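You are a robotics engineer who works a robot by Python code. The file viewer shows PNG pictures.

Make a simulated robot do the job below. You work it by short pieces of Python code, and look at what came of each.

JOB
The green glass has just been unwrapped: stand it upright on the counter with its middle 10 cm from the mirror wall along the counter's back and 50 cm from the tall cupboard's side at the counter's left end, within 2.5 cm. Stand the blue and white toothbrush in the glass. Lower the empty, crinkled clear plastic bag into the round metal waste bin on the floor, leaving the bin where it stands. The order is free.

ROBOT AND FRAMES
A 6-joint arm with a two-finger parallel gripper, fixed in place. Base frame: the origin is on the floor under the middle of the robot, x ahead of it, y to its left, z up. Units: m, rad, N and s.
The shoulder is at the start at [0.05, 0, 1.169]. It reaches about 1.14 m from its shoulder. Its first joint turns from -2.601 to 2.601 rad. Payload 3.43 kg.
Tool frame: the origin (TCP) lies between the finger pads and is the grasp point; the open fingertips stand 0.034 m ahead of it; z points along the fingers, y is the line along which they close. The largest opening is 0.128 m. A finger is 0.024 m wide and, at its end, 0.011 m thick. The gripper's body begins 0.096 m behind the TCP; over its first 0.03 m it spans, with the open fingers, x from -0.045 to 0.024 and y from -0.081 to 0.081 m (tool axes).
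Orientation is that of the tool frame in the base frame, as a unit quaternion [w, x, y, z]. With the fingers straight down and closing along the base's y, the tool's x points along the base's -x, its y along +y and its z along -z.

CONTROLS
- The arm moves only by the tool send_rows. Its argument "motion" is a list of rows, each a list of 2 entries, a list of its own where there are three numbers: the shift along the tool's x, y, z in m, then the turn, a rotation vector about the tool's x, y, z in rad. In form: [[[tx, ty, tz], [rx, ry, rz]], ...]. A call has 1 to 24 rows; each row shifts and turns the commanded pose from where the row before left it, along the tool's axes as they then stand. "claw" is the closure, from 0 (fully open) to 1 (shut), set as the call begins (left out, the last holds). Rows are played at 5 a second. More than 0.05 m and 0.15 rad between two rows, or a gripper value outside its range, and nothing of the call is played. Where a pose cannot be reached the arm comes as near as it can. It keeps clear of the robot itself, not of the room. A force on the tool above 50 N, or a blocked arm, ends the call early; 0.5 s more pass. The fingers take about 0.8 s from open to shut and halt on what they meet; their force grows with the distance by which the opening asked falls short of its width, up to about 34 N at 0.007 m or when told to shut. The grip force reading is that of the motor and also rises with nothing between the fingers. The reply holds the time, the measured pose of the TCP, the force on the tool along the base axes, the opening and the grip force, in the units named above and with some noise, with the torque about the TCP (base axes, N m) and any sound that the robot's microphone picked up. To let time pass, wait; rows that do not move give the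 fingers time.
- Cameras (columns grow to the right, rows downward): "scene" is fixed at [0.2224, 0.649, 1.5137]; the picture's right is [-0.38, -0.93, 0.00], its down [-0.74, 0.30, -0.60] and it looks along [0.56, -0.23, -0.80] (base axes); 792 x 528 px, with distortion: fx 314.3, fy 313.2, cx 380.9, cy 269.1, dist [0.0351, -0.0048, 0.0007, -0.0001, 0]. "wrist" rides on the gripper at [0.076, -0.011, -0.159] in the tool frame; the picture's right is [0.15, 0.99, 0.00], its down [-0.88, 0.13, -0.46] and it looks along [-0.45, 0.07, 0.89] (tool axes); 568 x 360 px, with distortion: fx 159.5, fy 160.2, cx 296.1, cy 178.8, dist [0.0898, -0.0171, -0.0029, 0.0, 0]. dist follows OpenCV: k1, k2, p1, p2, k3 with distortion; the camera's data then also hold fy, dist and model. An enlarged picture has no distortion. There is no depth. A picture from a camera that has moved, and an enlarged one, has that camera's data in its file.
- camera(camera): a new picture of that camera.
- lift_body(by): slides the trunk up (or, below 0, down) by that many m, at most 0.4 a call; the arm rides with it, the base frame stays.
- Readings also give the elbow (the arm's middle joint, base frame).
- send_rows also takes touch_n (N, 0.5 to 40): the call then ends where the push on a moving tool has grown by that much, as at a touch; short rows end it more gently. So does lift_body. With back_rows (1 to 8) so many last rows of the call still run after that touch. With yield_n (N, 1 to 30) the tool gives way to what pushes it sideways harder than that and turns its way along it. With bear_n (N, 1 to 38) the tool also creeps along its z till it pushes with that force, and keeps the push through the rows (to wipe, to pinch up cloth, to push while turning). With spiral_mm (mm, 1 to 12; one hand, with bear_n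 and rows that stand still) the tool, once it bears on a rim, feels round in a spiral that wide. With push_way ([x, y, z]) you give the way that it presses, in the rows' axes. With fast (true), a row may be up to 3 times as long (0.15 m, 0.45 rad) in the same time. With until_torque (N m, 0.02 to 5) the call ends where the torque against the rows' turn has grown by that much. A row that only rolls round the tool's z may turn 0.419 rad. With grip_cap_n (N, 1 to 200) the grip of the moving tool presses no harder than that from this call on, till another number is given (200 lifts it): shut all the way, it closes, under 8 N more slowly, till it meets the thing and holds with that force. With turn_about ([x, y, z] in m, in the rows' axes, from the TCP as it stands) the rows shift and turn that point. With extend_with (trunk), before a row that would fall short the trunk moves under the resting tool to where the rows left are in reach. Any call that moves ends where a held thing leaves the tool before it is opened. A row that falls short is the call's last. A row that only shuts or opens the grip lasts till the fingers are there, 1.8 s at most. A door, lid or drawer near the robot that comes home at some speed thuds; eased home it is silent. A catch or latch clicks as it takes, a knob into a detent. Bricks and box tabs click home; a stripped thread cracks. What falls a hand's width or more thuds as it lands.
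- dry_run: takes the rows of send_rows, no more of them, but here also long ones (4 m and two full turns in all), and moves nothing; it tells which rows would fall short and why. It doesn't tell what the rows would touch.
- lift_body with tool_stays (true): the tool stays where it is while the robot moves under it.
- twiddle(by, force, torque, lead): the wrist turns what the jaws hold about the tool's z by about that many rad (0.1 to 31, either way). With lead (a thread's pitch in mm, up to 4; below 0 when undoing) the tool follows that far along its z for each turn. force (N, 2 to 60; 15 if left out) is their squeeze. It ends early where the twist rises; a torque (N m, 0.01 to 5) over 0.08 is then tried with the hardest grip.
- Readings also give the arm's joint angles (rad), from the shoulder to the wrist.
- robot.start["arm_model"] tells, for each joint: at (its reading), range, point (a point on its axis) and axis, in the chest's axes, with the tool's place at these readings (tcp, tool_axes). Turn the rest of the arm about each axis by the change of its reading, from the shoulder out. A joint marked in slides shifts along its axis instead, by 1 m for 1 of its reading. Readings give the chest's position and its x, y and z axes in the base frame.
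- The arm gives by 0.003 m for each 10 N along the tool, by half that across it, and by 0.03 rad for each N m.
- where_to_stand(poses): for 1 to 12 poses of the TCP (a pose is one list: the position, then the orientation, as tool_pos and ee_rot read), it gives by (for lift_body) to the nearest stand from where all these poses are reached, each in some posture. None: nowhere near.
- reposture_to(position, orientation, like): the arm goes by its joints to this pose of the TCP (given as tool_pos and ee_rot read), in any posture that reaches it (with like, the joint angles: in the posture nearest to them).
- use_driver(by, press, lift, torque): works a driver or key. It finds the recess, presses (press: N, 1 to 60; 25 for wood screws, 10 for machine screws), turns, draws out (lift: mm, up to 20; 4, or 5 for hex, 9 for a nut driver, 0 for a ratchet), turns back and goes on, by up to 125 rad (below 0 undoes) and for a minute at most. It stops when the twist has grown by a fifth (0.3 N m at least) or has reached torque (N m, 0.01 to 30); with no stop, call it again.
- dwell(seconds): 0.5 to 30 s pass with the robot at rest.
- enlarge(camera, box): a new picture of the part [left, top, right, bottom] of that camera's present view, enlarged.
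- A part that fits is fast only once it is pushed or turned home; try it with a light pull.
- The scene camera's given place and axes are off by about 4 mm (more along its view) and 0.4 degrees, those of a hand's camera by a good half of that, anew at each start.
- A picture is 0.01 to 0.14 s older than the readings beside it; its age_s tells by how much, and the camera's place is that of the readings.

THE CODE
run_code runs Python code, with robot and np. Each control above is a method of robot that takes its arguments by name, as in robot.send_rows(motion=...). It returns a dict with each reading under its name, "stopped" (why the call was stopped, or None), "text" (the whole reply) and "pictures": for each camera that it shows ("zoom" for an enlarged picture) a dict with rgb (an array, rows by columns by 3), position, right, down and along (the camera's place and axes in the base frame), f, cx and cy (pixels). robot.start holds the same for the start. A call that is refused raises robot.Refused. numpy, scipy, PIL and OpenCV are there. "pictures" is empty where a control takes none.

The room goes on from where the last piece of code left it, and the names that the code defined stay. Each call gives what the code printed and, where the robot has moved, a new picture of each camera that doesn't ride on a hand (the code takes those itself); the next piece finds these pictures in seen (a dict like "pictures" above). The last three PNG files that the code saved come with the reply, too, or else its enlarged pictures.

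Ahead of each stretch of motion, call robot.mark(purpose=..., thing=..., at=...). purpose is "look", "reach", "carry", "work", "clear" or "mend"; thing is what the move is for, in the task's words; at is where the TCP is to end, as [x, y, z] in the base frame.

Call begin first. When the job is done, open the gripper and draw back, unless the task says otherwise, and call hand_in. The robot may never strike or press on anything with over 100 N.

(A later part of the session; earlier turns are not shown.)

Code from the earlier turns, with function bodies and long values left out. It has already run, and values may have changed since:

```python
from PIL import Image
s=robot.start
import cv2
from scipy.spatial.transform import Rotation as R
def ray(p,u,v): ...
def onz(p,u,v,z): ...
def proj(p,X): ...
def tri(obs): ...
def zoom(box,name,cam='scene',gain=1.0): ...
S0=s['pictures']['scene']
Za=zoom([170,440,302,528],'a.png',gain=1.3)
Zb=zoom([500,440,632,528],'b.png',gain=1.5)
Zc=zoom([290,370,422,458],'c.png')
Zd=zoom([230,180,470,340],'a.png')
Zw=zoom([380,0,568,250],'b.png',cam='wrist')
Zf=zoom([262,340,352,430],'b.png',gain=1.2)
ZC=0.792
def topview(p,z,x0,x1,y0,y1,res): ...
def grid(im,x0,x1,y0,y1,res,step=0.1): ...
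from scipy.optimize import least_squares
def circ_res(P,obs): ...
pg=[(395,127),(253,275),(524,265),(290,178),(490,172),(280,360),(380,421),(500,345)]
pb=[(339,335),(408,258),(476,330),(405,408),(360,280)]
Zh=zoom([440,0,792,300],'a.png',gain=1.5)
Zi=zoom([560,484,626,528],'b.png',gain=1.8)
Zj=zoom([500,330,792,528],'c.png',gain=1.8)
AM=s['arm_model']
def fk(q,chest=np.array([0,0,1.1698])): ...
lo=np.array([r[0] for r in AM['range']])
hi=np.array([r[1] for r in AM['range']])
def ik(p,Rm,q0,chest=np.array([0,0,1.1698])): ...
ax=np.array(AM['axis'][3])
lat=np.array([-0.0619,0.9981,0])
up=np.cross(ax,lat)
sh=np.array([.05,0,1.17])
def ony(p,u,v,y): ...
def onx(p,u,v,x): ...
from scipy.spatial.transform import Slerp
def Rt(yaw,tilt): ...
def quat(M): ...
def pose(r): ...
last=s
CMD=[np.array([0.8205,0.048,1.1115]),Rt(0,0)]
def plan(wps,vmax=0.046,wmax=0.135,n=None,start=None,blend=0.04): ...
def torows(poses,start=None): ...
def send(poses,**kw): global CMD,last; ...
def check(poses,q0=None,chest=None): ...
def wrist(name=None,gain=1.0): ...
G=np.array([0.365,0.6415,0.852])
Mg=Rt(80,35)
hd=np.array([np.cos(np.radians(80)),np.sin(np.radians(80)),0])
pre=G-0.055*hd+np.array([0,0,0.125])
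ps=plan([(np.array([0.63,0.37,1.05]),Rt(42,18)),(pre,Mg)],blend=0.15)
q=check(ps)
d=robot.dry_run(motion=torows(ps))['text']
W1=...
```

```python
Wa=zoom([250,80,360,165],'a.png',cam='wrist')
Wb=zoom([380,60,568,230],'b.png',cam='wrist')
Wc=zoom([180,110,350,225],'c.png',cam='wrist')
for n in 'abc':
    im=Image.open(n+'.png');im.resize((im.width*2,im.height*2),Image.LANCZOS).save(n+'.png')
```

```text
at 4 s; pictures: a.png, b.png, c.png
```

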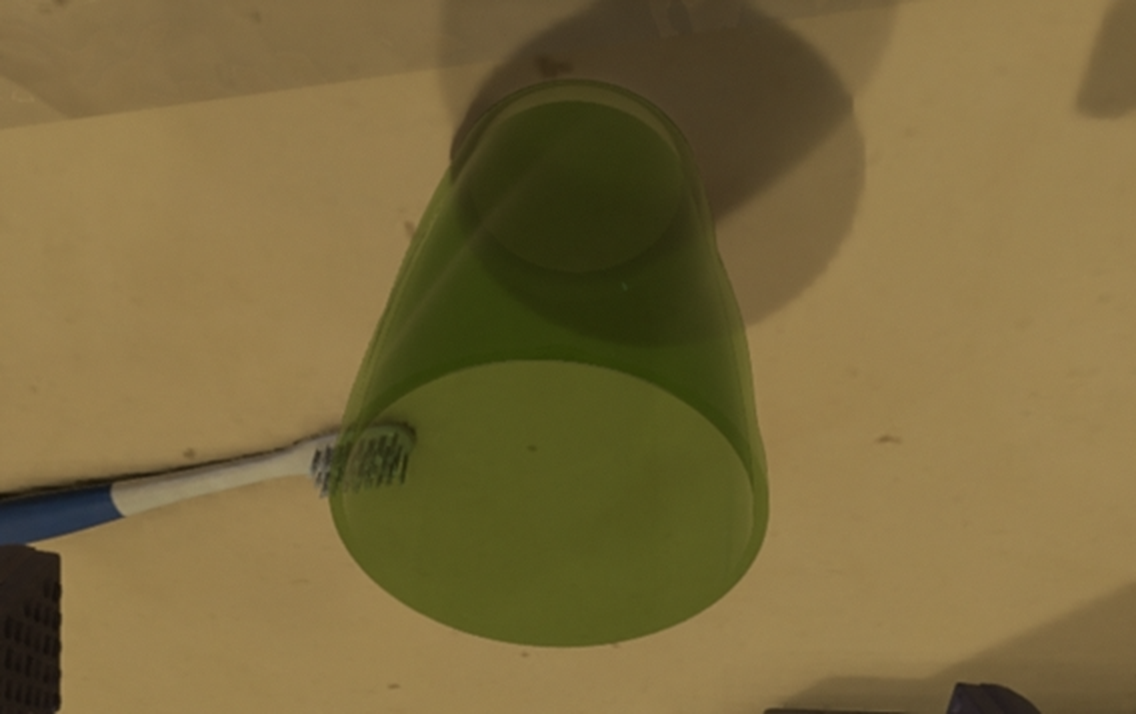

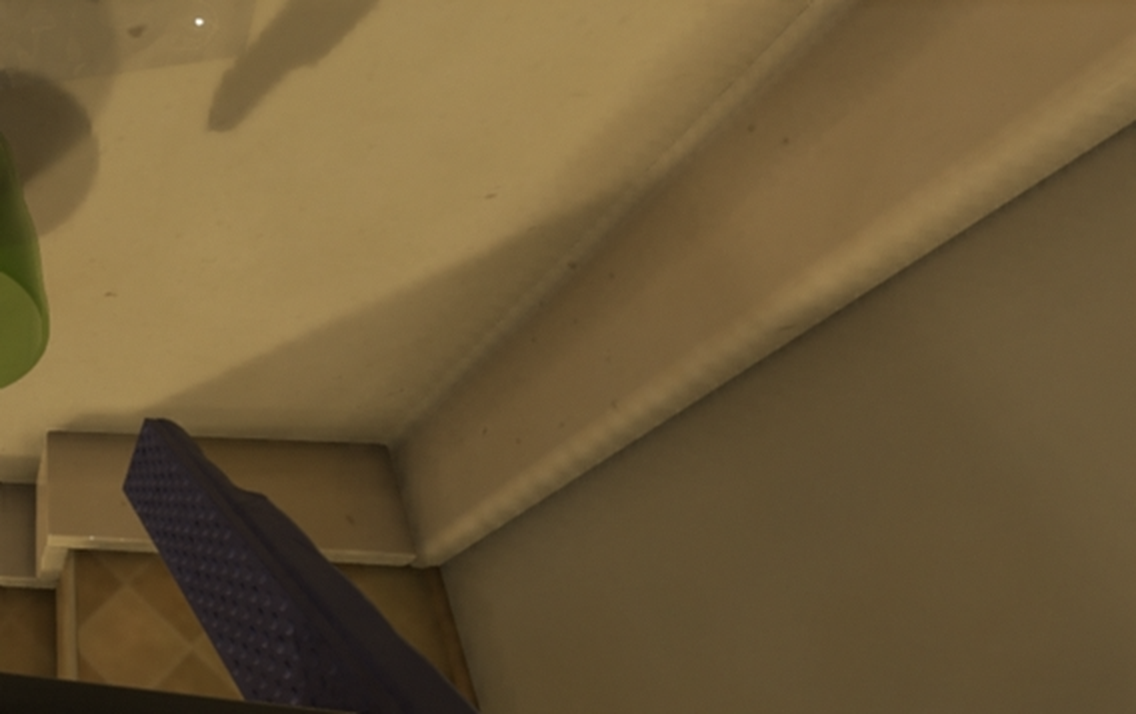

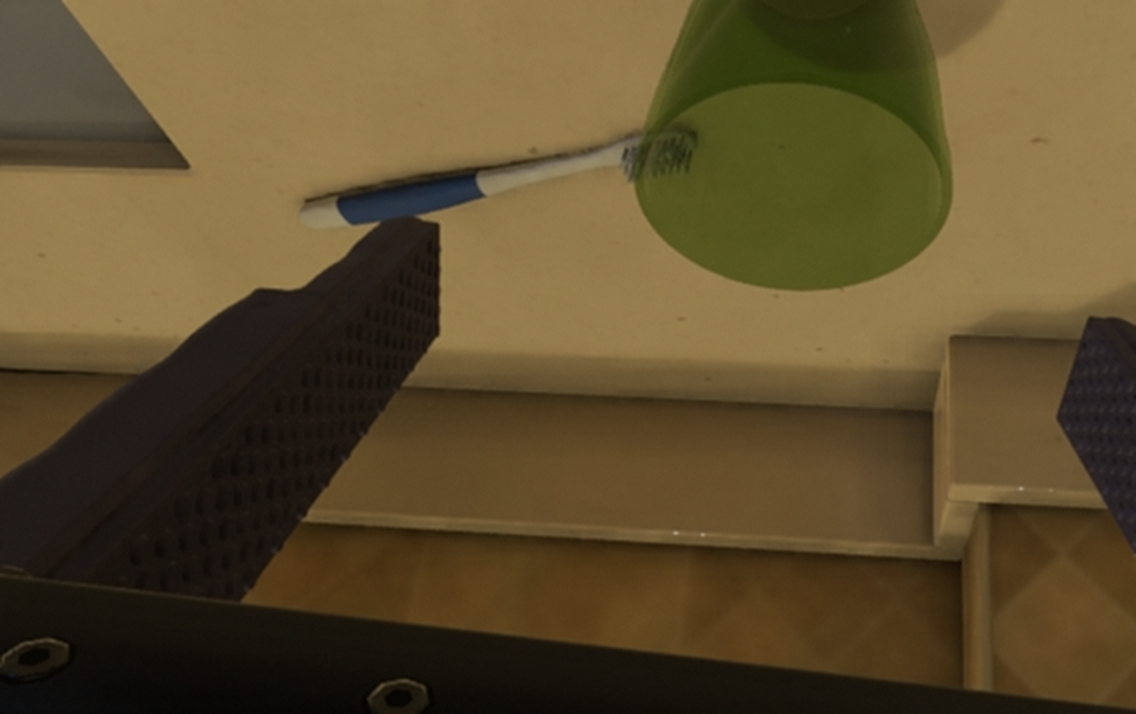

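```python
def h(u,v):return (u-0.5)/2,(v-0.5)/2
print('pillar base',tri([(Za,545,429),(Wc,*h(949,336))]))
print('pillar top',tri([(Za,455,431),(Wc,*h(949,488))]))
print('sink',tri([(Zd,172,507),(Wc,*h(190,169))]))
print('speck',tri([(Zf,376,297),(Wa,*h(189,453))]))
print('speck2',tri([(Zc,165,393),(Wa,*h(532,449))]))
print('speck3',tri([(Zc,628,463),(Wb,*h(136,32))]))
print('brush end',tri([(Zf,209,65),(Wc,*h(299,216))]))
print('brush blue',tri([(Zf,318,246),(Wc,*h(480,188))]))
print('brush head',tri([(Zf,446,461),(Wa,*h(415,436))]))
def plane(p,a,b):
    o,d1=ray(p,*a);_,d2=ray(p,*b);n=np.cross(d1,d2);n/=np.linalg.norm(n);return n,n@o
def linex(p1,p2,x):
    return np.linalg.solve(np.array([p1[0],p2[0],[1,0,0]]),[p1[1],p2[1],x])
for x in(0.35,0.56):
    print('wall',linex(plane(Za,(78,0),(92,520)),plane(Wc,h(310,523),h(960,560)),x))
    print('splash base',linex(plane(Za,(243,0),(280,505)),plane(Wc,h(405,387),h(933,410)),x))
for z in(0.87,0.875,0.88,0.885):print('cupboard',onz(Wb,*h(441,565),z),onz(Wb,*h(1136,122),z),'pillar wall',onz(Wb,*h(78,549),z))
print('side base',onz(Wb,*h(390,443),ZC),onz(Wb,*h(830,0),ZC),onz(Wb,*h(49,431),ZC))
pw=[h(*a) for a in[(330,495),(769,510),(560,647),(400,600),(710,607),(350,555),(755,560)]]
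f=least_squares(circ_res,[0.365,0.64,0.9,0.04],args=([(Zc,pg),(Wa,pw)],));print('rim',f.x,np.round(f.fun,4));RIM=f.x
pw=[h(*a) for a in[(575,101),(468,180),(686,185),(578,271)]]
f=least_squares(circ_res,[0.365,0.64,0.8,0.03],args=([(Zc,pb),(Wa,pw)],));print('floor',f.x,np.round(f.fun,4))
print([onz(Wa,*h(*a),ZC) for a in[(572,79),(475,125),(680,130)]])
```

```text
pillar base (array([0.2972, 0.8471, 0.7887]), [0.005466558892957145, 0.005466558892957208])
pillar top (array([0.2975, 0.8477, 0.869 ]), [0.005006522623378219, 0.005006522623378325])
sink (array([0.6318, 0.7506, 0.7796]), [0.0043142946864324965, 0.004314294686432583])
speck (array([0.4746, 0.7302, 0.7844]), [0.00557201166957559, 0.005572011669575578])
speck2 (array([0.3752, 0.724 , 0.7867]), [0.006008803880101809, 0.006008803880101872])
speck3 (array([0.2958, 0.5841, 0.7904]), [0.005923967551890395, 0.005923967551890371])
brush end (array([0.5913, 0.7719, 0.7867]), [0.005269876589759339, 0.005269876589759517])
brush blue (array([0.4996, 0.7457, 0.791 ]), [0.005445905913316655, 0.005445905913316608])
brush head (array([0.4074, 0.7197, 0.7866]), [0.005743250352789795, 0.005743250352789786])
wall [0.35   0.9415 0.8652]
splash base [0.35   0.9261 0.7839]
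wall [0.56   0.9398 0.8656]
splash base [0.56   0.9241 0.7849]
cupboard [0.0529 0.853  0.87  ] [0.0526 0.562  0.87  ] pillar wall [0.2718 0.8567 0.87  ]
cupboard [0.0604 0.842  0.875 ] [0.0601 0.5587 0.875 ] pillar wall [0.2736 0.8456 0.875 ]
cupboard [0.0679 0.8311 0.88  ] [0.0677 0.5553 0.88  ] pillar wall [0.2754 0.8346 0.88  ]
cupboard [0.0754 0.8201 0.885 ] [0.0752 0.5519 0.885 ] pillar wall [0.2773 0.8235 0.885 ]
side base [0.0729 0.8378 0.792 ] [0.0746 0.573  0.792 ] [0.2915 0.8384 0.792 ]
rim [0.3618 0.6412 0.8822 0.0418] [ 0.006   0.0028 -0.0021  0.0058  0.0022 -0.0021 -0.0049 -0.0058 -0.0042
  0.0046 -0.0009 -0.0045  0.0031 -0.0043  0.0042]
floor [0.3633 0.6408 0.7885 0.0243] [ 0.0017  0.0034 -0.002  -0.004   0.0039 -0.0002 -0.0063  0.0067 -0.0032]
[array([0.3573, 0.6104, 0.792 ]), array([0.3779, 0.6206, 0.792 ]), array([0.3348, 0.6217, 0.792 ])]
at 4 s; pictures: none, as the robot has not moved
```

```python
r1=last
Sf=zoom([335,345,425,455],'a.png',gain=1.7)
Wf1=zoom([205,135,275,180],'b.png',cam='wrist',gain=1.7)
Wf2=zoom([325,150,395,195],'c.png',cam='wrist',gain=1.7)
p,M=pose(r1)
for n,Z,k in(('a',Sf,2),('b',Wf1,2),('c',Wf2,2)):
    im=Image.open(n+'.png');im=np.array(im.resize((im.width*k,im.height*k),Image.LANCZOS))
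    for sy in(-1,1):
        for sx in(-1,1):
            for yy in(0.064,0.075):
                uv=proj(Z,p+M@np.array([sx*.012,sy*yy,.034]))[0]*k+0.5
                cv2.circle(im,(int(round(uv[0])),int(round(uv[1]))),3,(255,0,0) if sx>0 else (0,255,255),-1);print(n,sx,sy,yy,uv)
    Image.fromarray(im).save(n+'.png')
```

```text
a -1 -1 0.064 [614.5118 189.836 ]
a -1 -1 0.075 [604.2891 134.071 ]
a 1 -1 0.064 [719.2402 194.6712]
a 1 -1 0.075 [708.0937 140.1328]
a -1 1 0.064 [753.3254 947.0675]
a -1 1 0.075 [ 767.2728 1023.1512]
a 1 1 0.064 [870.0197 932.4188]
a 1 1 0.075 [ 885.1102 1006.2549]
b -1 -1 0.064 [656.7395 506.1565]
b -1 -1 0.075 [519.3547 487.7874]
b 1 -1 0.064 [658.8478 221.1436]
b 1 -1 0.075 [513.8966 200.6956]
b -1 1 0.064 [2186.849   710.7411]
b -1 1 0.075 [2312.7235  727.5713]
b 1 1 0.064 [2269.42    448.3447]
b 1 1 0.075 [2401.6035  466.9917]
c -1 -1 0.064 [-1222.2994   269.079 ]
c -1 -1 0.075 [-1359.4482   250.7414]
c 1 -1 0.064 [-1220.1947   -15.4444]
c 1 -1 0.075 [-1364.8969   -35.8574]
c -1 1 0.064 [305.1823 473.3122]
c -1 1 0.075 [430.8406 490.1134]
c 1 1 0.064 [387.6115 211.3665]
c 1 1 0.075 [519.568  229.9814]
at 4 s; pictures: a.png, b.png, c.png
```

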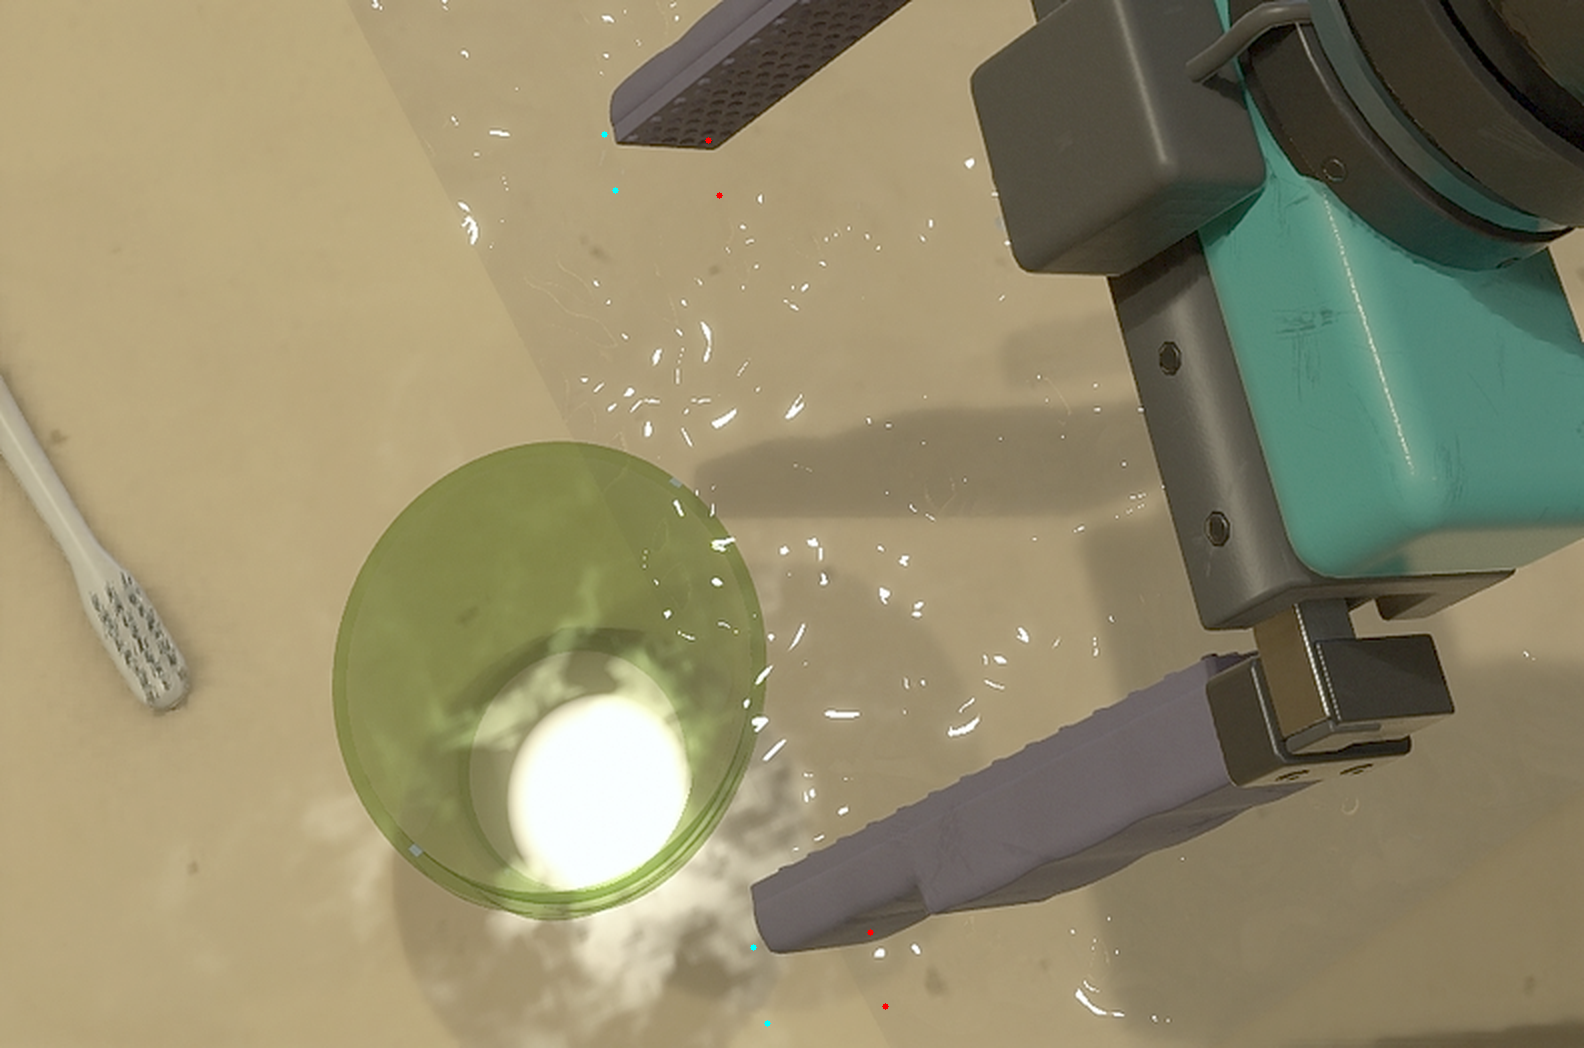

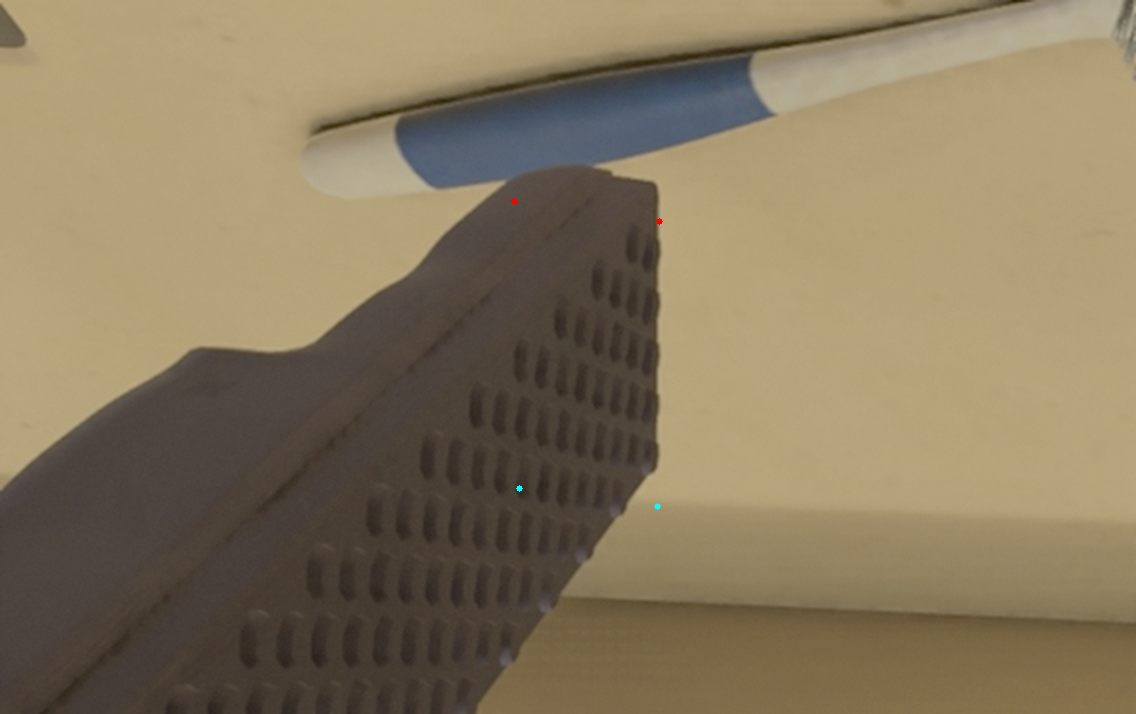

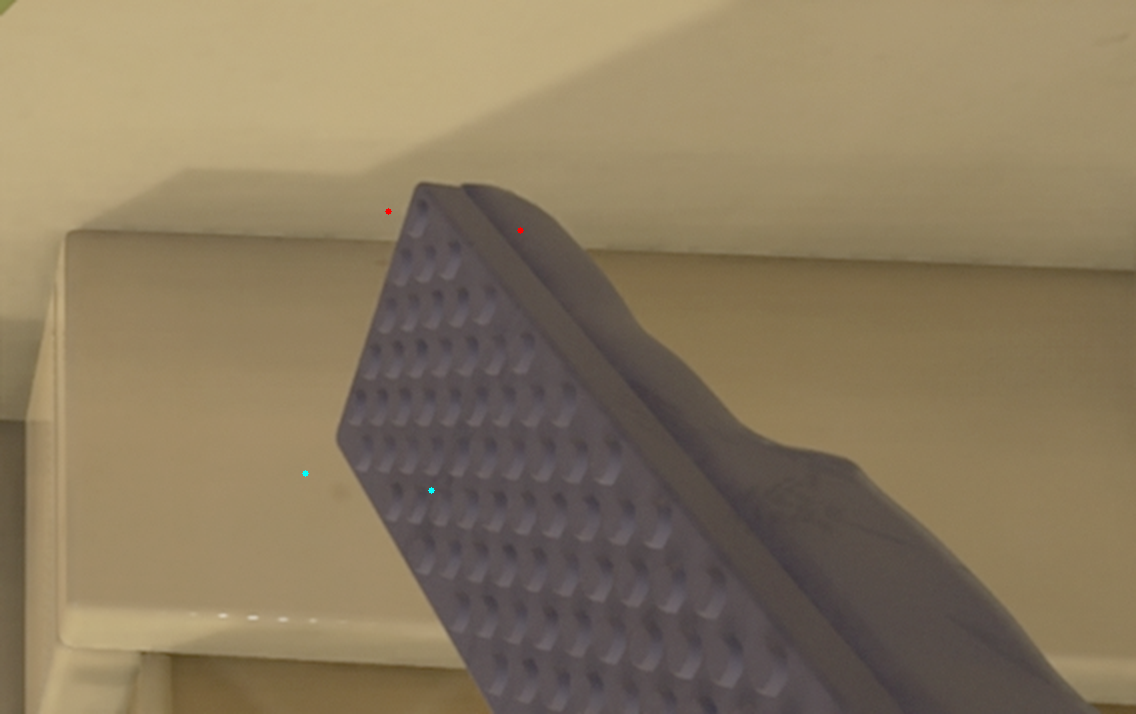

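```python
p0_,M0_=pose(s)
def camM(p):return np.stack([p['right'],p['down'],p['along']],1)
def corr(p,x):
    q=dict(p);Mc=camM(p)
    d=x[:6] if np.linalg.norm(p['position']-S0['position'])<1e-3 else x[6:12]
    q['position']=p['position']+Mc@d[:3];N=Mc@R.from_rotvec(d[3:]).as_matrix()
    q['right'],q['down'],q['along']=N.T;return q
p1_,M1_=pose(r1)
def tip(pm,sx,sy):return pm[0]+pm[1]@np.array([sx*.012,sy*.0648,.034])
known=[(Sf,h(617,143),tip((p1_,M1_),-1,-1)),(Sf,h(716,149),tip((p1_,M1_),1,-1)),(Sf,h(752,886),tip((p1_,M1_),-1,1)),
(Wf1,h(657,183),tip((p1_,M1_),1,-1)),(Wf1,h(656,468),tip((p1_,M1_),-1,-1)),(Wf2,h(418,182),tip((p1_,M1_),1,1)),(Wf2,h(336,440),tip((p1_,M1_),-1,1))]
pts=[([(Za,(545,429)),(Wc,h(949,336))],1),([(Za,(455,431)),(Wc,h(949,488))],0),
([(Zd,(172,507)),(Wc,h(190,169)),(Zw,(561,117))],1),([(Zf,(376,297)),(Wa,h(189,453))],1),([(Zc,(165,393)),(Wa,h(532,449))],1),([(Zc,(628,463)),(Wb,h(136,32))],1),
([(Zd,(510,388)),(Zw,(412,89))],1),([(Zd,(80,118)),(Zw,(397,319)),(W1,h(75,254))],1),([(Zd,(133,308)),(Zw,(440,233)),(W1,h(251,241))],0)]
def ang(p,uv,X):
    o,d=ray(p,*uv);v=X-o;return np.cross(d,v/np.linalg.norm(v))
def ba(zc_meas=None):
    X0=np.concatenate([tri([(p,*uv) for p,uv in ob])[0] for ob,_ in pts])
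    def res(x):
        r=[x[:3]/np.array([.004,.004,.006]),x[3:6]/.007,x[6:9]/np.array([.0025,.0025,.004]),x[9:12]/.004]
        if zc_meas is not None:r.append([(x[12]-zc_meas)/.0007])
        for p,uv,X in known:r.append(ang(corr(p,x),uv,X)/.002)
        for i,(ob,onc) in enumerate(pts):
            X=x[13+3*i:16+3*i]
            for p,uv in ob:r.append(ang(corr(p,x),uv,X)/.002)
            if onc:r.append([(X[2]-x[12])/.0007])
        return np.concatenate(r)
    f=least_squares(res,np.r_[np.zeros(12),ZC,X0],x_scale=.01)
    C=np.linalg.inv(f.jac.T@f.jac);print(f.x[:13],'cost',f.cost,'sd z',np.sqrt(C[12,12]));print(f.x[13:].reshape(-1,3));return f.x
XB=ba();ZC=XB[12]
c=lambda p:corr(p,XB)
print('brush end',tri([(c(Zf),209,65),(c(Wc),*h(299,216))]))
print('brush blue',tri([(c(Zf),318,246),(c(Wc),*h(480,188))]))
print('brush head',tri([(c(Zf),446,461),(c(Wa),*h(415,436))]))
for x in(0.35,0.56):
    wl=linex(plane(c(Za),(78,0),(92,520)),plane(c(Wc),h(310,523),h(960,560)),x);print('wall',wl)
    print('splash base',linex(plane(c(Za),(243,0),(280,505)),plane(c(Wc),h(405,387),h(933,410)),x))
for z in(wl[2]-.003,wl[2],wl[2]+.003):print('cupboard',onz(c(Wb),*h(441,565),z),onz(c(Wb),*h(1136,122),z),'pillar wall',onz(c(Wb),*h(78,549),z))
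print('side base',onz(c(Wb),*h(390,443),ZC),onz(c(Wb),*h(830,0),ZC),onz(c(Zb),438,499,ZC))
pw=[h(*a) for a in[(330,495),(769,510),(560,647),(400,600),(710,607),(350,555),(755,560)]]
f=least_squares(circ_res,[0.365,0.64,0.9,0.04],args=([(c(Zc),pg),(c(Wa),pw)],));print('rim',f.x,np.round(f.fun,4));RIM=f.x
pw=[h(*a) for a in[(575,101),(468,180),(686,185),(578,271)]]
f=least_squares(circ_res,[0.365,0.64,0.8,0.03],args=([(c(Zc),pb),(c(Wa),pw)],));print('floor',f.x,np.round(f.fun,4))
```

```text
[ 0.0002  0.0009 -0.0091 -0.0072  0.0006  0.0007 -0.0002  0.0027  0.0014
  0.0006 -0.0039 -0.0047  0.7824] cost 10.13802967575544 sd z 0.0012475736611006314
[[0.2933 0.8569 0.7826]
 [0.2937 0.8559 0.8661]
 [0.6278 0.752  0.7825]
 [0.4726 0.735  0.7825]
 [0.3723 0.7302 0.7825]
 [0.291  0.589  0.7824]
 [0.627  0.4702 0.7824]
 [1.0876 0.7516 0.782 ]
 [0.864  0.7513 0.7402]]
brush end (array([0.5884, 0.775 , 0.7879]), [0.0002818409157205995, 0.00028184091572053775])
brush blue (array([0.4971, 0.7497, 0.7906]), [0.00019349474306540486, 0.00019349474306547878])
brush head (array([0.4048, 0.7249, 0.7838]), [2.272312336685238e-05, 2.2723123366825547e-05])
wall [0.35   0.9485 0.8648]
splash base [0.35   0.933  0.7827]
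wall [0.56   0.9451 0.8671]
splash base [0.56   0.9295 0.7857]
cupboard [0.0464 0.868  0.8641] [0.0454 0.5688 0.8641] pillar wall [0.2713 0.8745 0.8641]
cupboard [0.0509 0.8615 0.8671] [0.0499 0.5667 0.8671] pillar wall [0.2723 0.8679 0.8671]
cupboard [0.0553 0.855  0.8701] [0.0543 0.5647 0.8701] pillar wall [0.2734 0.8612 0.8701]
side base [0.066  0.8546 0.7824] [0.0672 0.5807 0.7824] [0.0641 0.3412 0.7824]
rim [0.3594 0.6451 0.8816 0.0422] [ 0.0002  0.0002 -0.      0.0002 -0.0001 -0.0009  0.0005 -0.0008  0.
  0.0004 -0.0002 -0.0004  0.0002  0.0003  0.0004]
floor [0.359  0.6453 0.7848 0.0238] [ 0.0002  0.0001  0.0006  0.0006  0.0003 -0.002   0.0011  0.0007 -0.0017]
at 4 s; pictures: none, as the robot has not moved
```

```python
G=np.array([0.3592,0.6452,0.844])
ps=plan([(G-0.04*Mg[:,2],Mg),(G,Mg)],vmax=0.03,blend=0.02);q=check(ps)
robot.mark(purpose='reach',thing='green glass',at=G.tolist())
send(ps)
W2=wrist('a.png')
send([(G,Mg)],claw=1.0,grip_cap_n=18)
W3=wrist('b.png')
```

```text
[0.3554 0.5905 0.9681] [-1.01  1.57  0.    0.01  0.26 -1.01 -0.46] True 0.0 [0.3309 0.4515 1.1696]
[0.3554 0.5973 0.9486] [-1.02  1.53  0.    0.02  0.26 -0.97 -0.46] True 0.0 [0.3309 0.4584 1.1501]
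[0.3553 0.6068 0.9215] [-1.03  1.49  0.    0.03  0.26 -0.92 -0.46] True 0.0 [0.3308 0.4679 1.1231]
[0.3553 0.6164 0.8945] [-1.04  1.44  0.    0.04  0.26 -0.87 -0.47] True 0.0 [0.3308 0.4774 1.096 ]
[0.3564 0.6286 0.8689] [-1.05  1.4   0.    0.05  0.27 -0.83 -0.47] True 0.0 [0.3319 0.4896 1.0704]
[0.3583 0.6399 0.8518] [-1.06  1.37  0.    0.07  0.27 -0.81 -0.47] True 0.0 [0.3338 0.5009 1.0533]
[0.3592 0.6452 0.844 ] [-1.06  1.36  0.    0.07  0.27 -0.79 -0.47] True 0.0 [0.3347 0.5062 1.0455]
clock: 6.4
tool_pos: [0.3587, 0.6441, 0.8444]
ee_rot: [0.23, -0.611, 0.732, 0.195]
contact_force: [0.3, -0.6, -0.4]
wrist_torque: [-0.05, -0.03, 0.02]
gripper_width: 0.1281
grip_force: 0.2
joint angles: [-1.058, 1.36, 0.0, 0.073, 0.274, -0.794, -0.473]
elbow: [0.2864, 0.4214, 1.067]
joints allow a turn about the tool's z of: [3.491, -2.443]
trunk travel left (down, up): [-0.644, 0.066]
chest position: [0.0001, 0.0002, 1.1698]
chest axes: [[1.0, 0.0, 0.0002], [0.0, 1.0, -0.0001], [-0.0002, 0.0001, 1.0]]
err [-0.0005 -0.0011  0.0004] [ 0.0025  0.0041 -0.0038] stopped None
clock: 9.1
tool_pos: [0.3585, 0.644, 0.8444]
ee_rot: [0.23, -0.611, 0.732, 0.195]
contact_force: [0.0, 1.1, 0.5]
mean force: [0.08, 0.07, 0.09]
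wrist_torque: [0.04, 0.04, -0.01]
gripper_width: 0.0817
grip_force: 16.9
joint angles: [-1.056, 1.36, 0.0, 0.073, 0.276, -0.794, -0.473]
elbow: [0.2864, 0.4214, 1.067]
joints allow a turn about the tool's z of: [3.491, -2.443]
trunk travel left (down, up): [-0.644, 0.066]
chest position: [0.0001, 0.0001, 1.1698]
chest axes: [[1.0, 0.0, 0.0002], [0.0, 1.0, 0.0], [-0.0002, 0.0, 1.0]]
err [-0.0007 -0.0012  0.0004] [ 0.0025  0.0041 -0.0038] stopped None
at 9 s; pictures: scene, a.png, b.png
```

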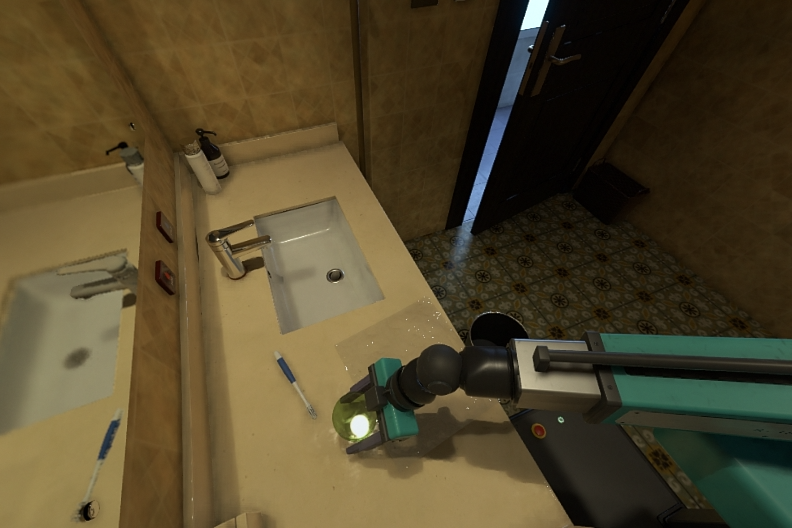

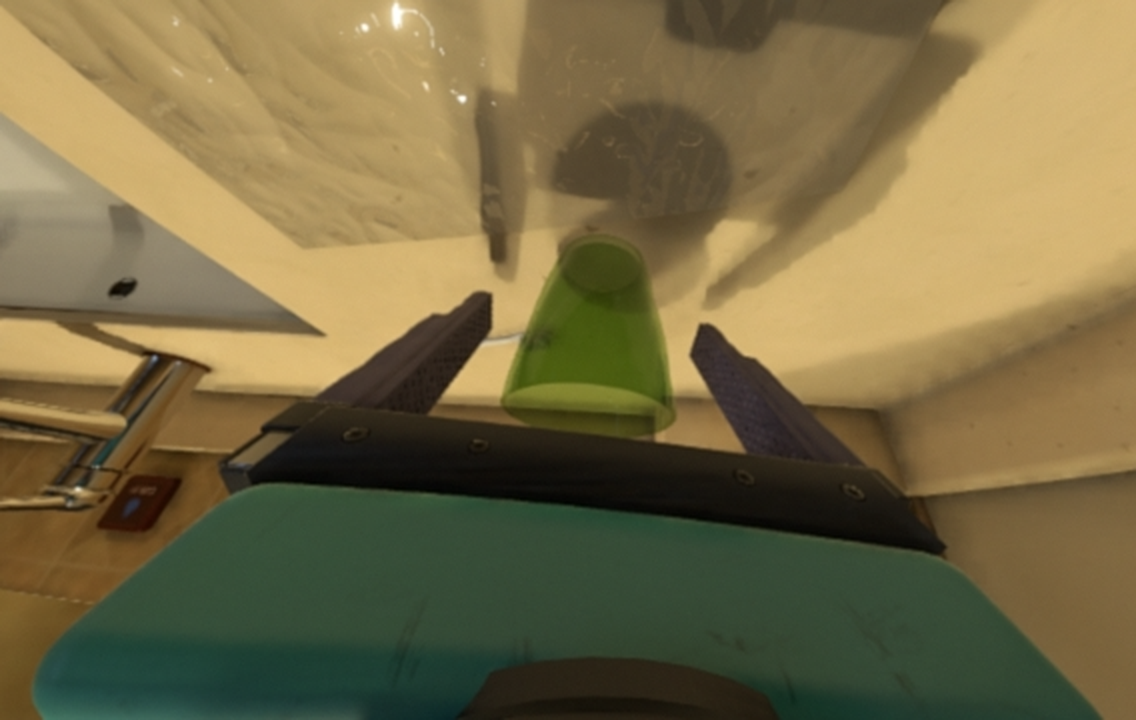

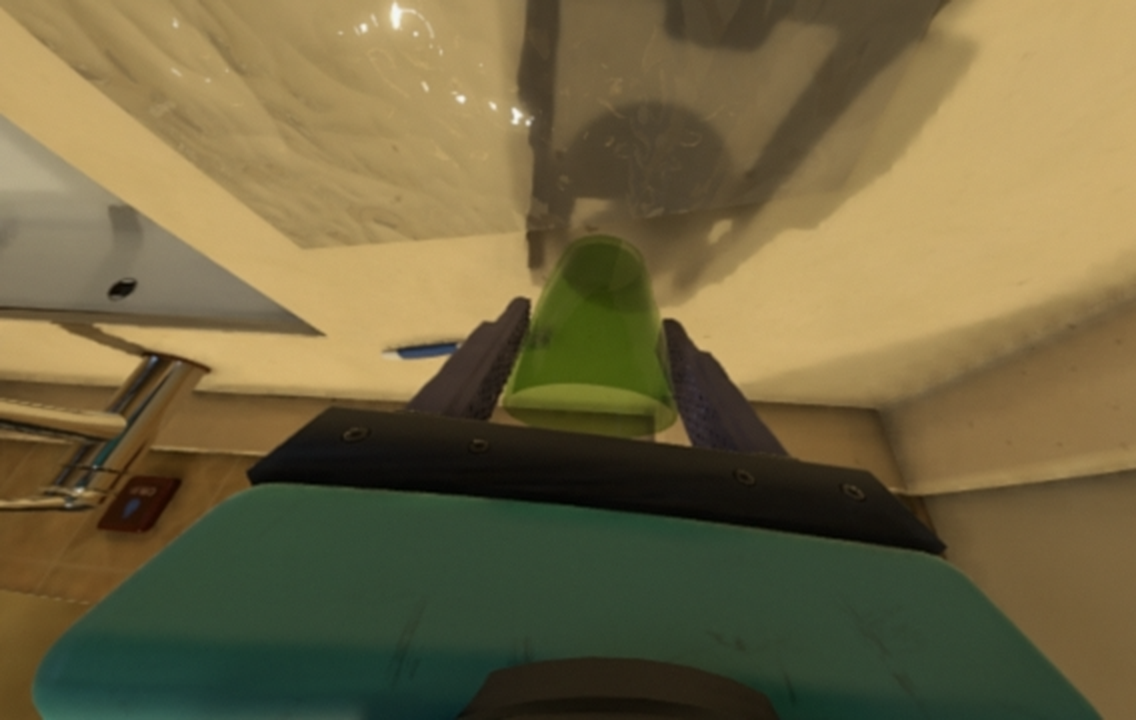

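```python
pa=plane(c(Wb),h(441,565),h(1136,122));pb_=plane(c(W2),h(921,496),h(1134,470))
cup=[np.linalg.solve(np.array([pa[0],pb_[0],[0,1,0]]),[pa[1],pb_[1],y]) for y in(0.7,0.85)];print(cup)
assert abs(cup[0][0]-0.051)<0.01
T=np.array([0.553,0.845,0.844]);Mt=Rt(70,35)
up=np.array([0,0,1.])
ps=plan([(G+0.06*up+np.array([0.005,0.005,0]),Mg),(T+0.06*up-np.array([0.008,0.008,0]),Mt),(T+0.012*up,Mt)],vmax=0.032,blend=0.035);q=check(ps)
d=robot.dry_run(motion=torows(ps))['text'];print(d);assert 'every row' in d
robot.mark(purpose='carry',thing='green glass',at=T.tolist())
send(ps)
W4=wrist('a.png')
Zt=zoom([190,300,340,400],'b.png',gain=1.3)
```

```text
[array([0.05  , 0.7   , 0.8669]), array([0.0505, 0.85  , 0.8668])]
[0.36  0.646 0.854] [-1.06  1.38  0.    0.07  0.27 -0.81 -0.47] True 0.0 [0.3355 0.5071 1.0555]
[0.3621 0.6481 0.8754] [-1.06  1.41  0.    0.07  0.26 -0.85 -0.45] True 0.0 [0.3376 0.5092 1.077 ]
[0.3711 0.6573 0.8953] [-1.05  1.45  0.    0.08  0.25 -0.88 -0.44] True 0.0 [0.3456 0.5186 1.0968]
[0.3871 0.6739 0.9038] [-1.05  1.47  0.    0.1   0.24 -0.9  -0.42] True 0.0 [0.3596 0.5355 1.1053]
[0.4082 0.6957 0.904 ] [-1.04  1.47  0.    0.13  0.23 -0.9  -0.4 ] True 0.0 [0.3779 0.5579 1.1055]
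[0.4295 0.7177 0.904 ] [-1.03  1.48  0.    0.16  0.22 -0.9  -0.39] True 0.0 [0.3963 0.5805 1.1055]
[0.4507 0.7396 0.904 ] [-1.03  1.48  0.    0.19  0.21 -0.9  -0.37] True 0.0 [0.4147 0.6032 1.1055]
[0.472  0.7616 0.904 ] [-1.02  1.48  0.    0.22  0.2  -0.9  -0.35] True 0.0 [0.4332 0.6259 1.1055]
[0.4932 0.7835 0.904 ] [-1.02  1.49  0.    0.25  0.19 -0.9  -0.33] True 0.0 [0.4517 0.6487 1.1055]
[0.5145 0.8055 0.904 ] [-1.01  1.49  0.    0.27  0.17 -0.9  -0.31] True 0.0 [0.4702 0.6715 1.1055]
[0.5334 0.825  0.8998] [-1.01  1.49  0.    0.3   0.17 -0.89 -0.29] True 0.0 [0.4868 0.6919 1.1013]
[0.5465 0.8385 0.8849] [-1.    1.47  0.    0.32  0.16 -0.88 -0.28] True 0.0 [0.4985 0.7058 1.0864]
[0.5514 0.8434 0.8658] [-1.    1.45  0.    0.33  0.17 -0.86 -0.29] True 0.0 [0.5031 0.7108 1.0673]
[0.553 0.845 0.856] [-1.    1.44  0.    0.33  0.17 -0.85 -0.29] True 0.0 [0.5047 0.7124 1.0575]
every row is in reach
clock: 10.9
tool_pos: [0.4321, 0.7189, 0.9046]
ee_rot: [0.236, -0.588, 0.751, 0.186]
contact_force: [0.5, 0.7, -0.1]
wrist_torque: [-0.02, -0.01, 0.03]
gripper_width: 0.0689
grip_force: 0.1
joint angles: [-1.031, 1.477, 0.0, 0.162, 0.216, -0.899, -0.384]
elbow: [0.3488, 0.4957, 1.1144]
joints allow a turn about the tool's z of: [3.316, -2.618]
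trunk travel left (down, up): [-0.644, 0.066]
chest position: [-0.0, -0.0, 1.1698]
chest axes: [[1.0, 0.0, 0.0002], [0.0, 1.0, 0.0001], [-0.0002, -0.0001, 1.0]]
stopped in row 7: the held thing left the tool; the commanded pose is now the measured one
err [-0.1209 -0.1261  0.0486] [0.0001 0.0019 0.1074] stopped stopped in row 7: the held thing left the tool; the commanded pose is now the measured one
at 11 s; pictures: scene, a.png, b.png
```

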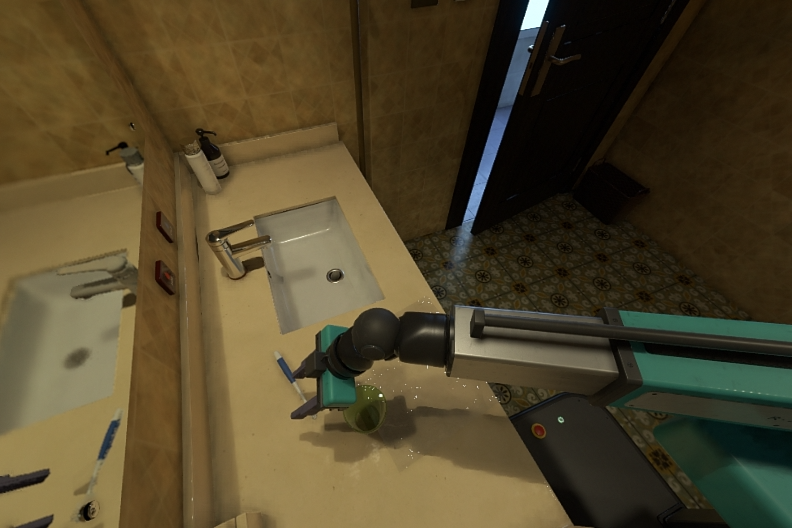

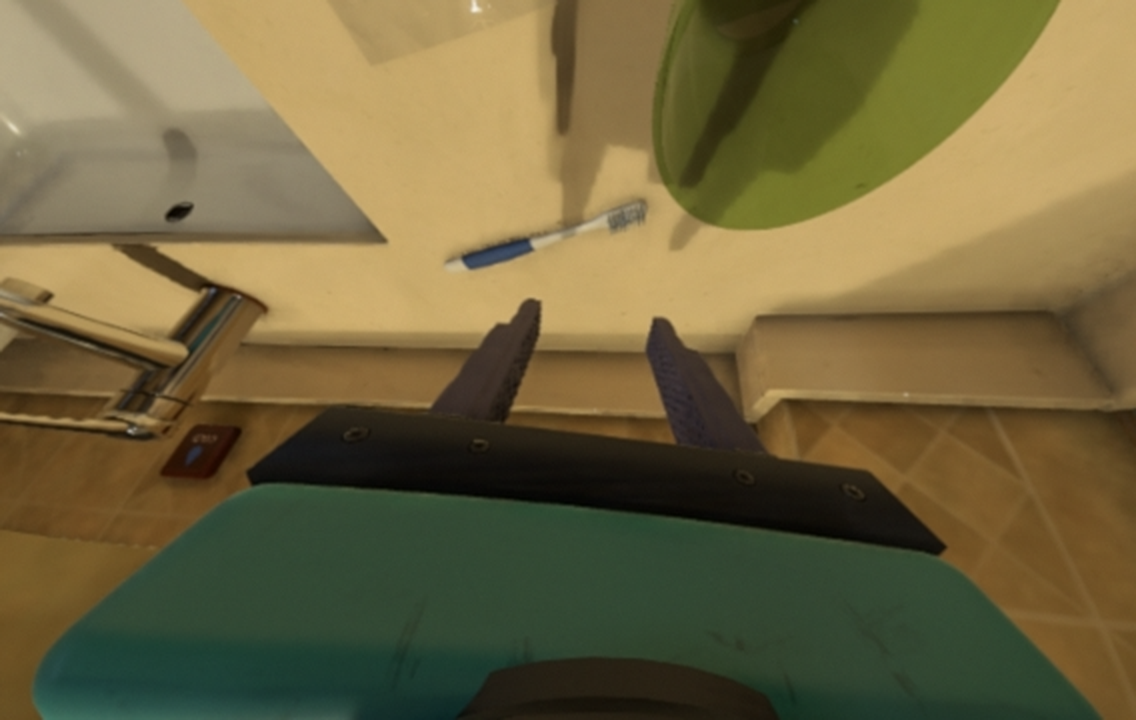

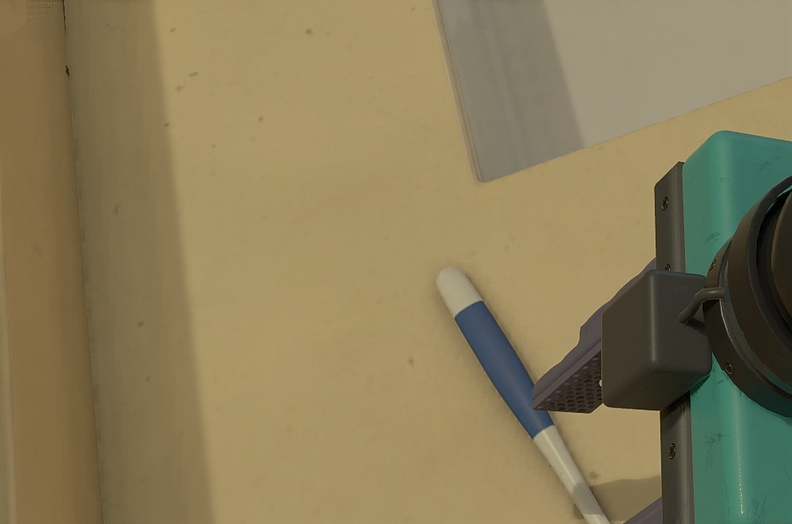

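```python
Zk=zoom([310,365,442,453],'a.png',gain=1.4)
W5=wrist('b.png')
r=robot.camera(camera='scene');print(r['text'])
Wk=zoom([280,0,568,150],'c.png',cam='wrist',gain=1.4)
```

```text
taken
at 13 s; pictures: a.png, b.png, c.png
```

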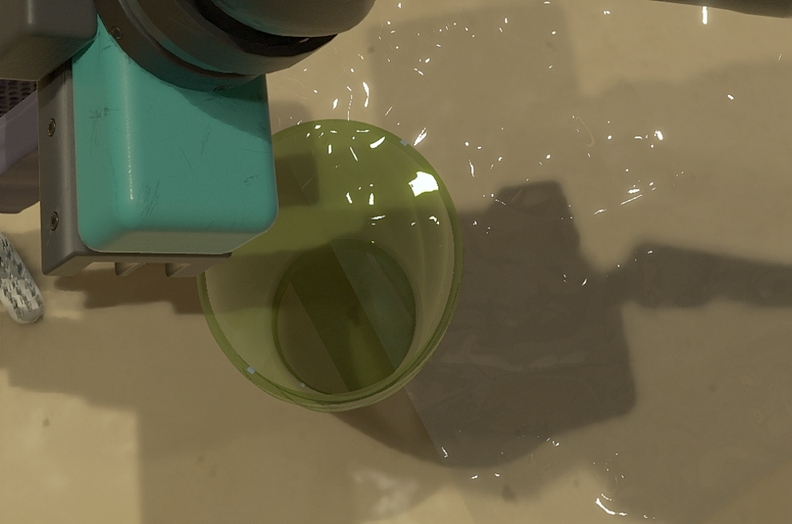

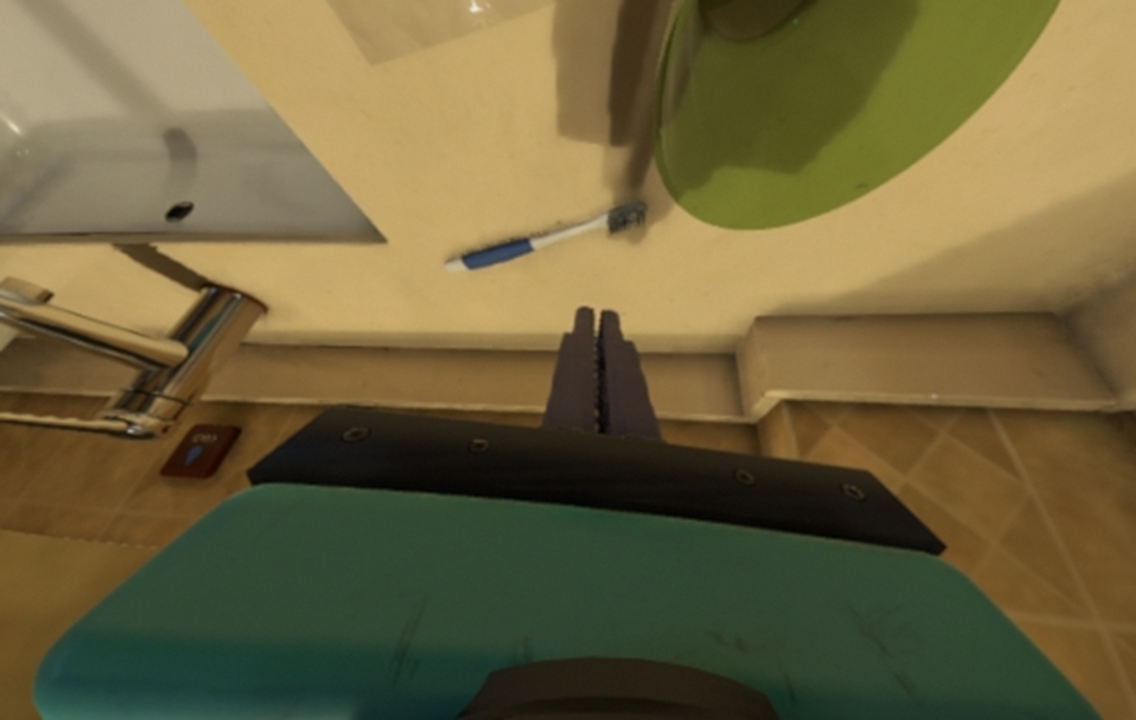

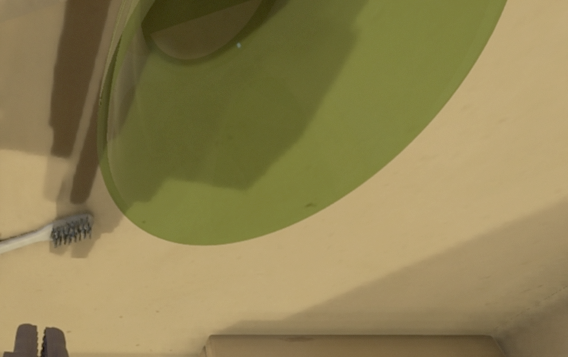

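```python
pk=[(335,120),(463,255),(430,163),(285,129),(202,295),(228,355),(320,408),(440,335),(395,380)]
pwk=[(205,245),(300,222),(400,155),(470,75),(506,2),(125,210),(98,130)]
f=least_squares(circ_res,[0.365,0.62,0.88,0.04],args=([(c(Zk),pk),(c(Wk),pwk)],));print('rim',f.x,np.round(f.fun,4));RIM2=f.x
f=least_squares(lambda P:circ_res([P[0],P[1],0.786,P[2]],[(c(Zk),[(278,315),(347,240),(415,315),(345,392)])]),[.37,.64,.04]);print('base',f.x)
def profile(p,pts,cx,cy):
    out=[]
    for uv in pts:
        o,d=ray(p,*uv);t=((cx-o[0])*d[0]+(cy-o[1])*d[1])/(d[0]**2+d[1]**2);out.append((o,d))
    for z in np.arange(0,0.101,0.01):
        print('h %.2f r<=%.4f'%(z,min(np.hypot(*(o+d*(ZC+z-o[2])/d[2]-[cx,cy,0])[:2]) for o,d in out)))
def greenmask(im):
    im=im.astype(float);return ((im[...,1]>im[...,0]*0.97)&(im[...,2]<0.55*im[...,1])).astype(np.uint8)
m=greenmask(Wa['rgb']);m=cv2.morphologyEx(m,cv2.MORPH_CLOSE,np.ones((9,9)))
cn=max(cv2.findContours(m,cv2.RETR_EXTERNAL,cv2.CHAIN_APPROX_NONE)[0],key=len)[:,0]
profile(c(Wa),[tuple(map(float,a)) for a in cn if a[0]>290],RIM[0],RIM[1])
a=np.hstack([W2['rgb'][105:230,225:370],W3['rgb'][105:230,225:370]])
Image.fromarray(a).resize((a.shape[1]*5,a.shape[0]*5),Image.LANCZOS).save('a.png')
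```

```text
rim [0.3631 0.6231 0.8823 0.0421] [-0.0002 -0.0003  0.0001  0.0002 -0.0005  0.      0.0014 -0.0006 -0.0009
 -0.0003 -0.0003  0.0003  0.0006  0.0001 -0.0004  0.0007]
base [0.3646 0.6207 0.0248]
h 0.00 r<=0.0193
h 0.01 r<=0.0230
h 0.02 r<=0.0237
h 0.03 r<=0.0254
h 0.04 r<=0.0290
h 0.05 r<=0.0320
h 0.06 r<=0.0355
h 0.07 r<=0.0373
h 0.08 r<=0.0384
h 0.09 r<=0.0397
h 0.10 r<=0.0391
at 13 s; pictures: a.png
```

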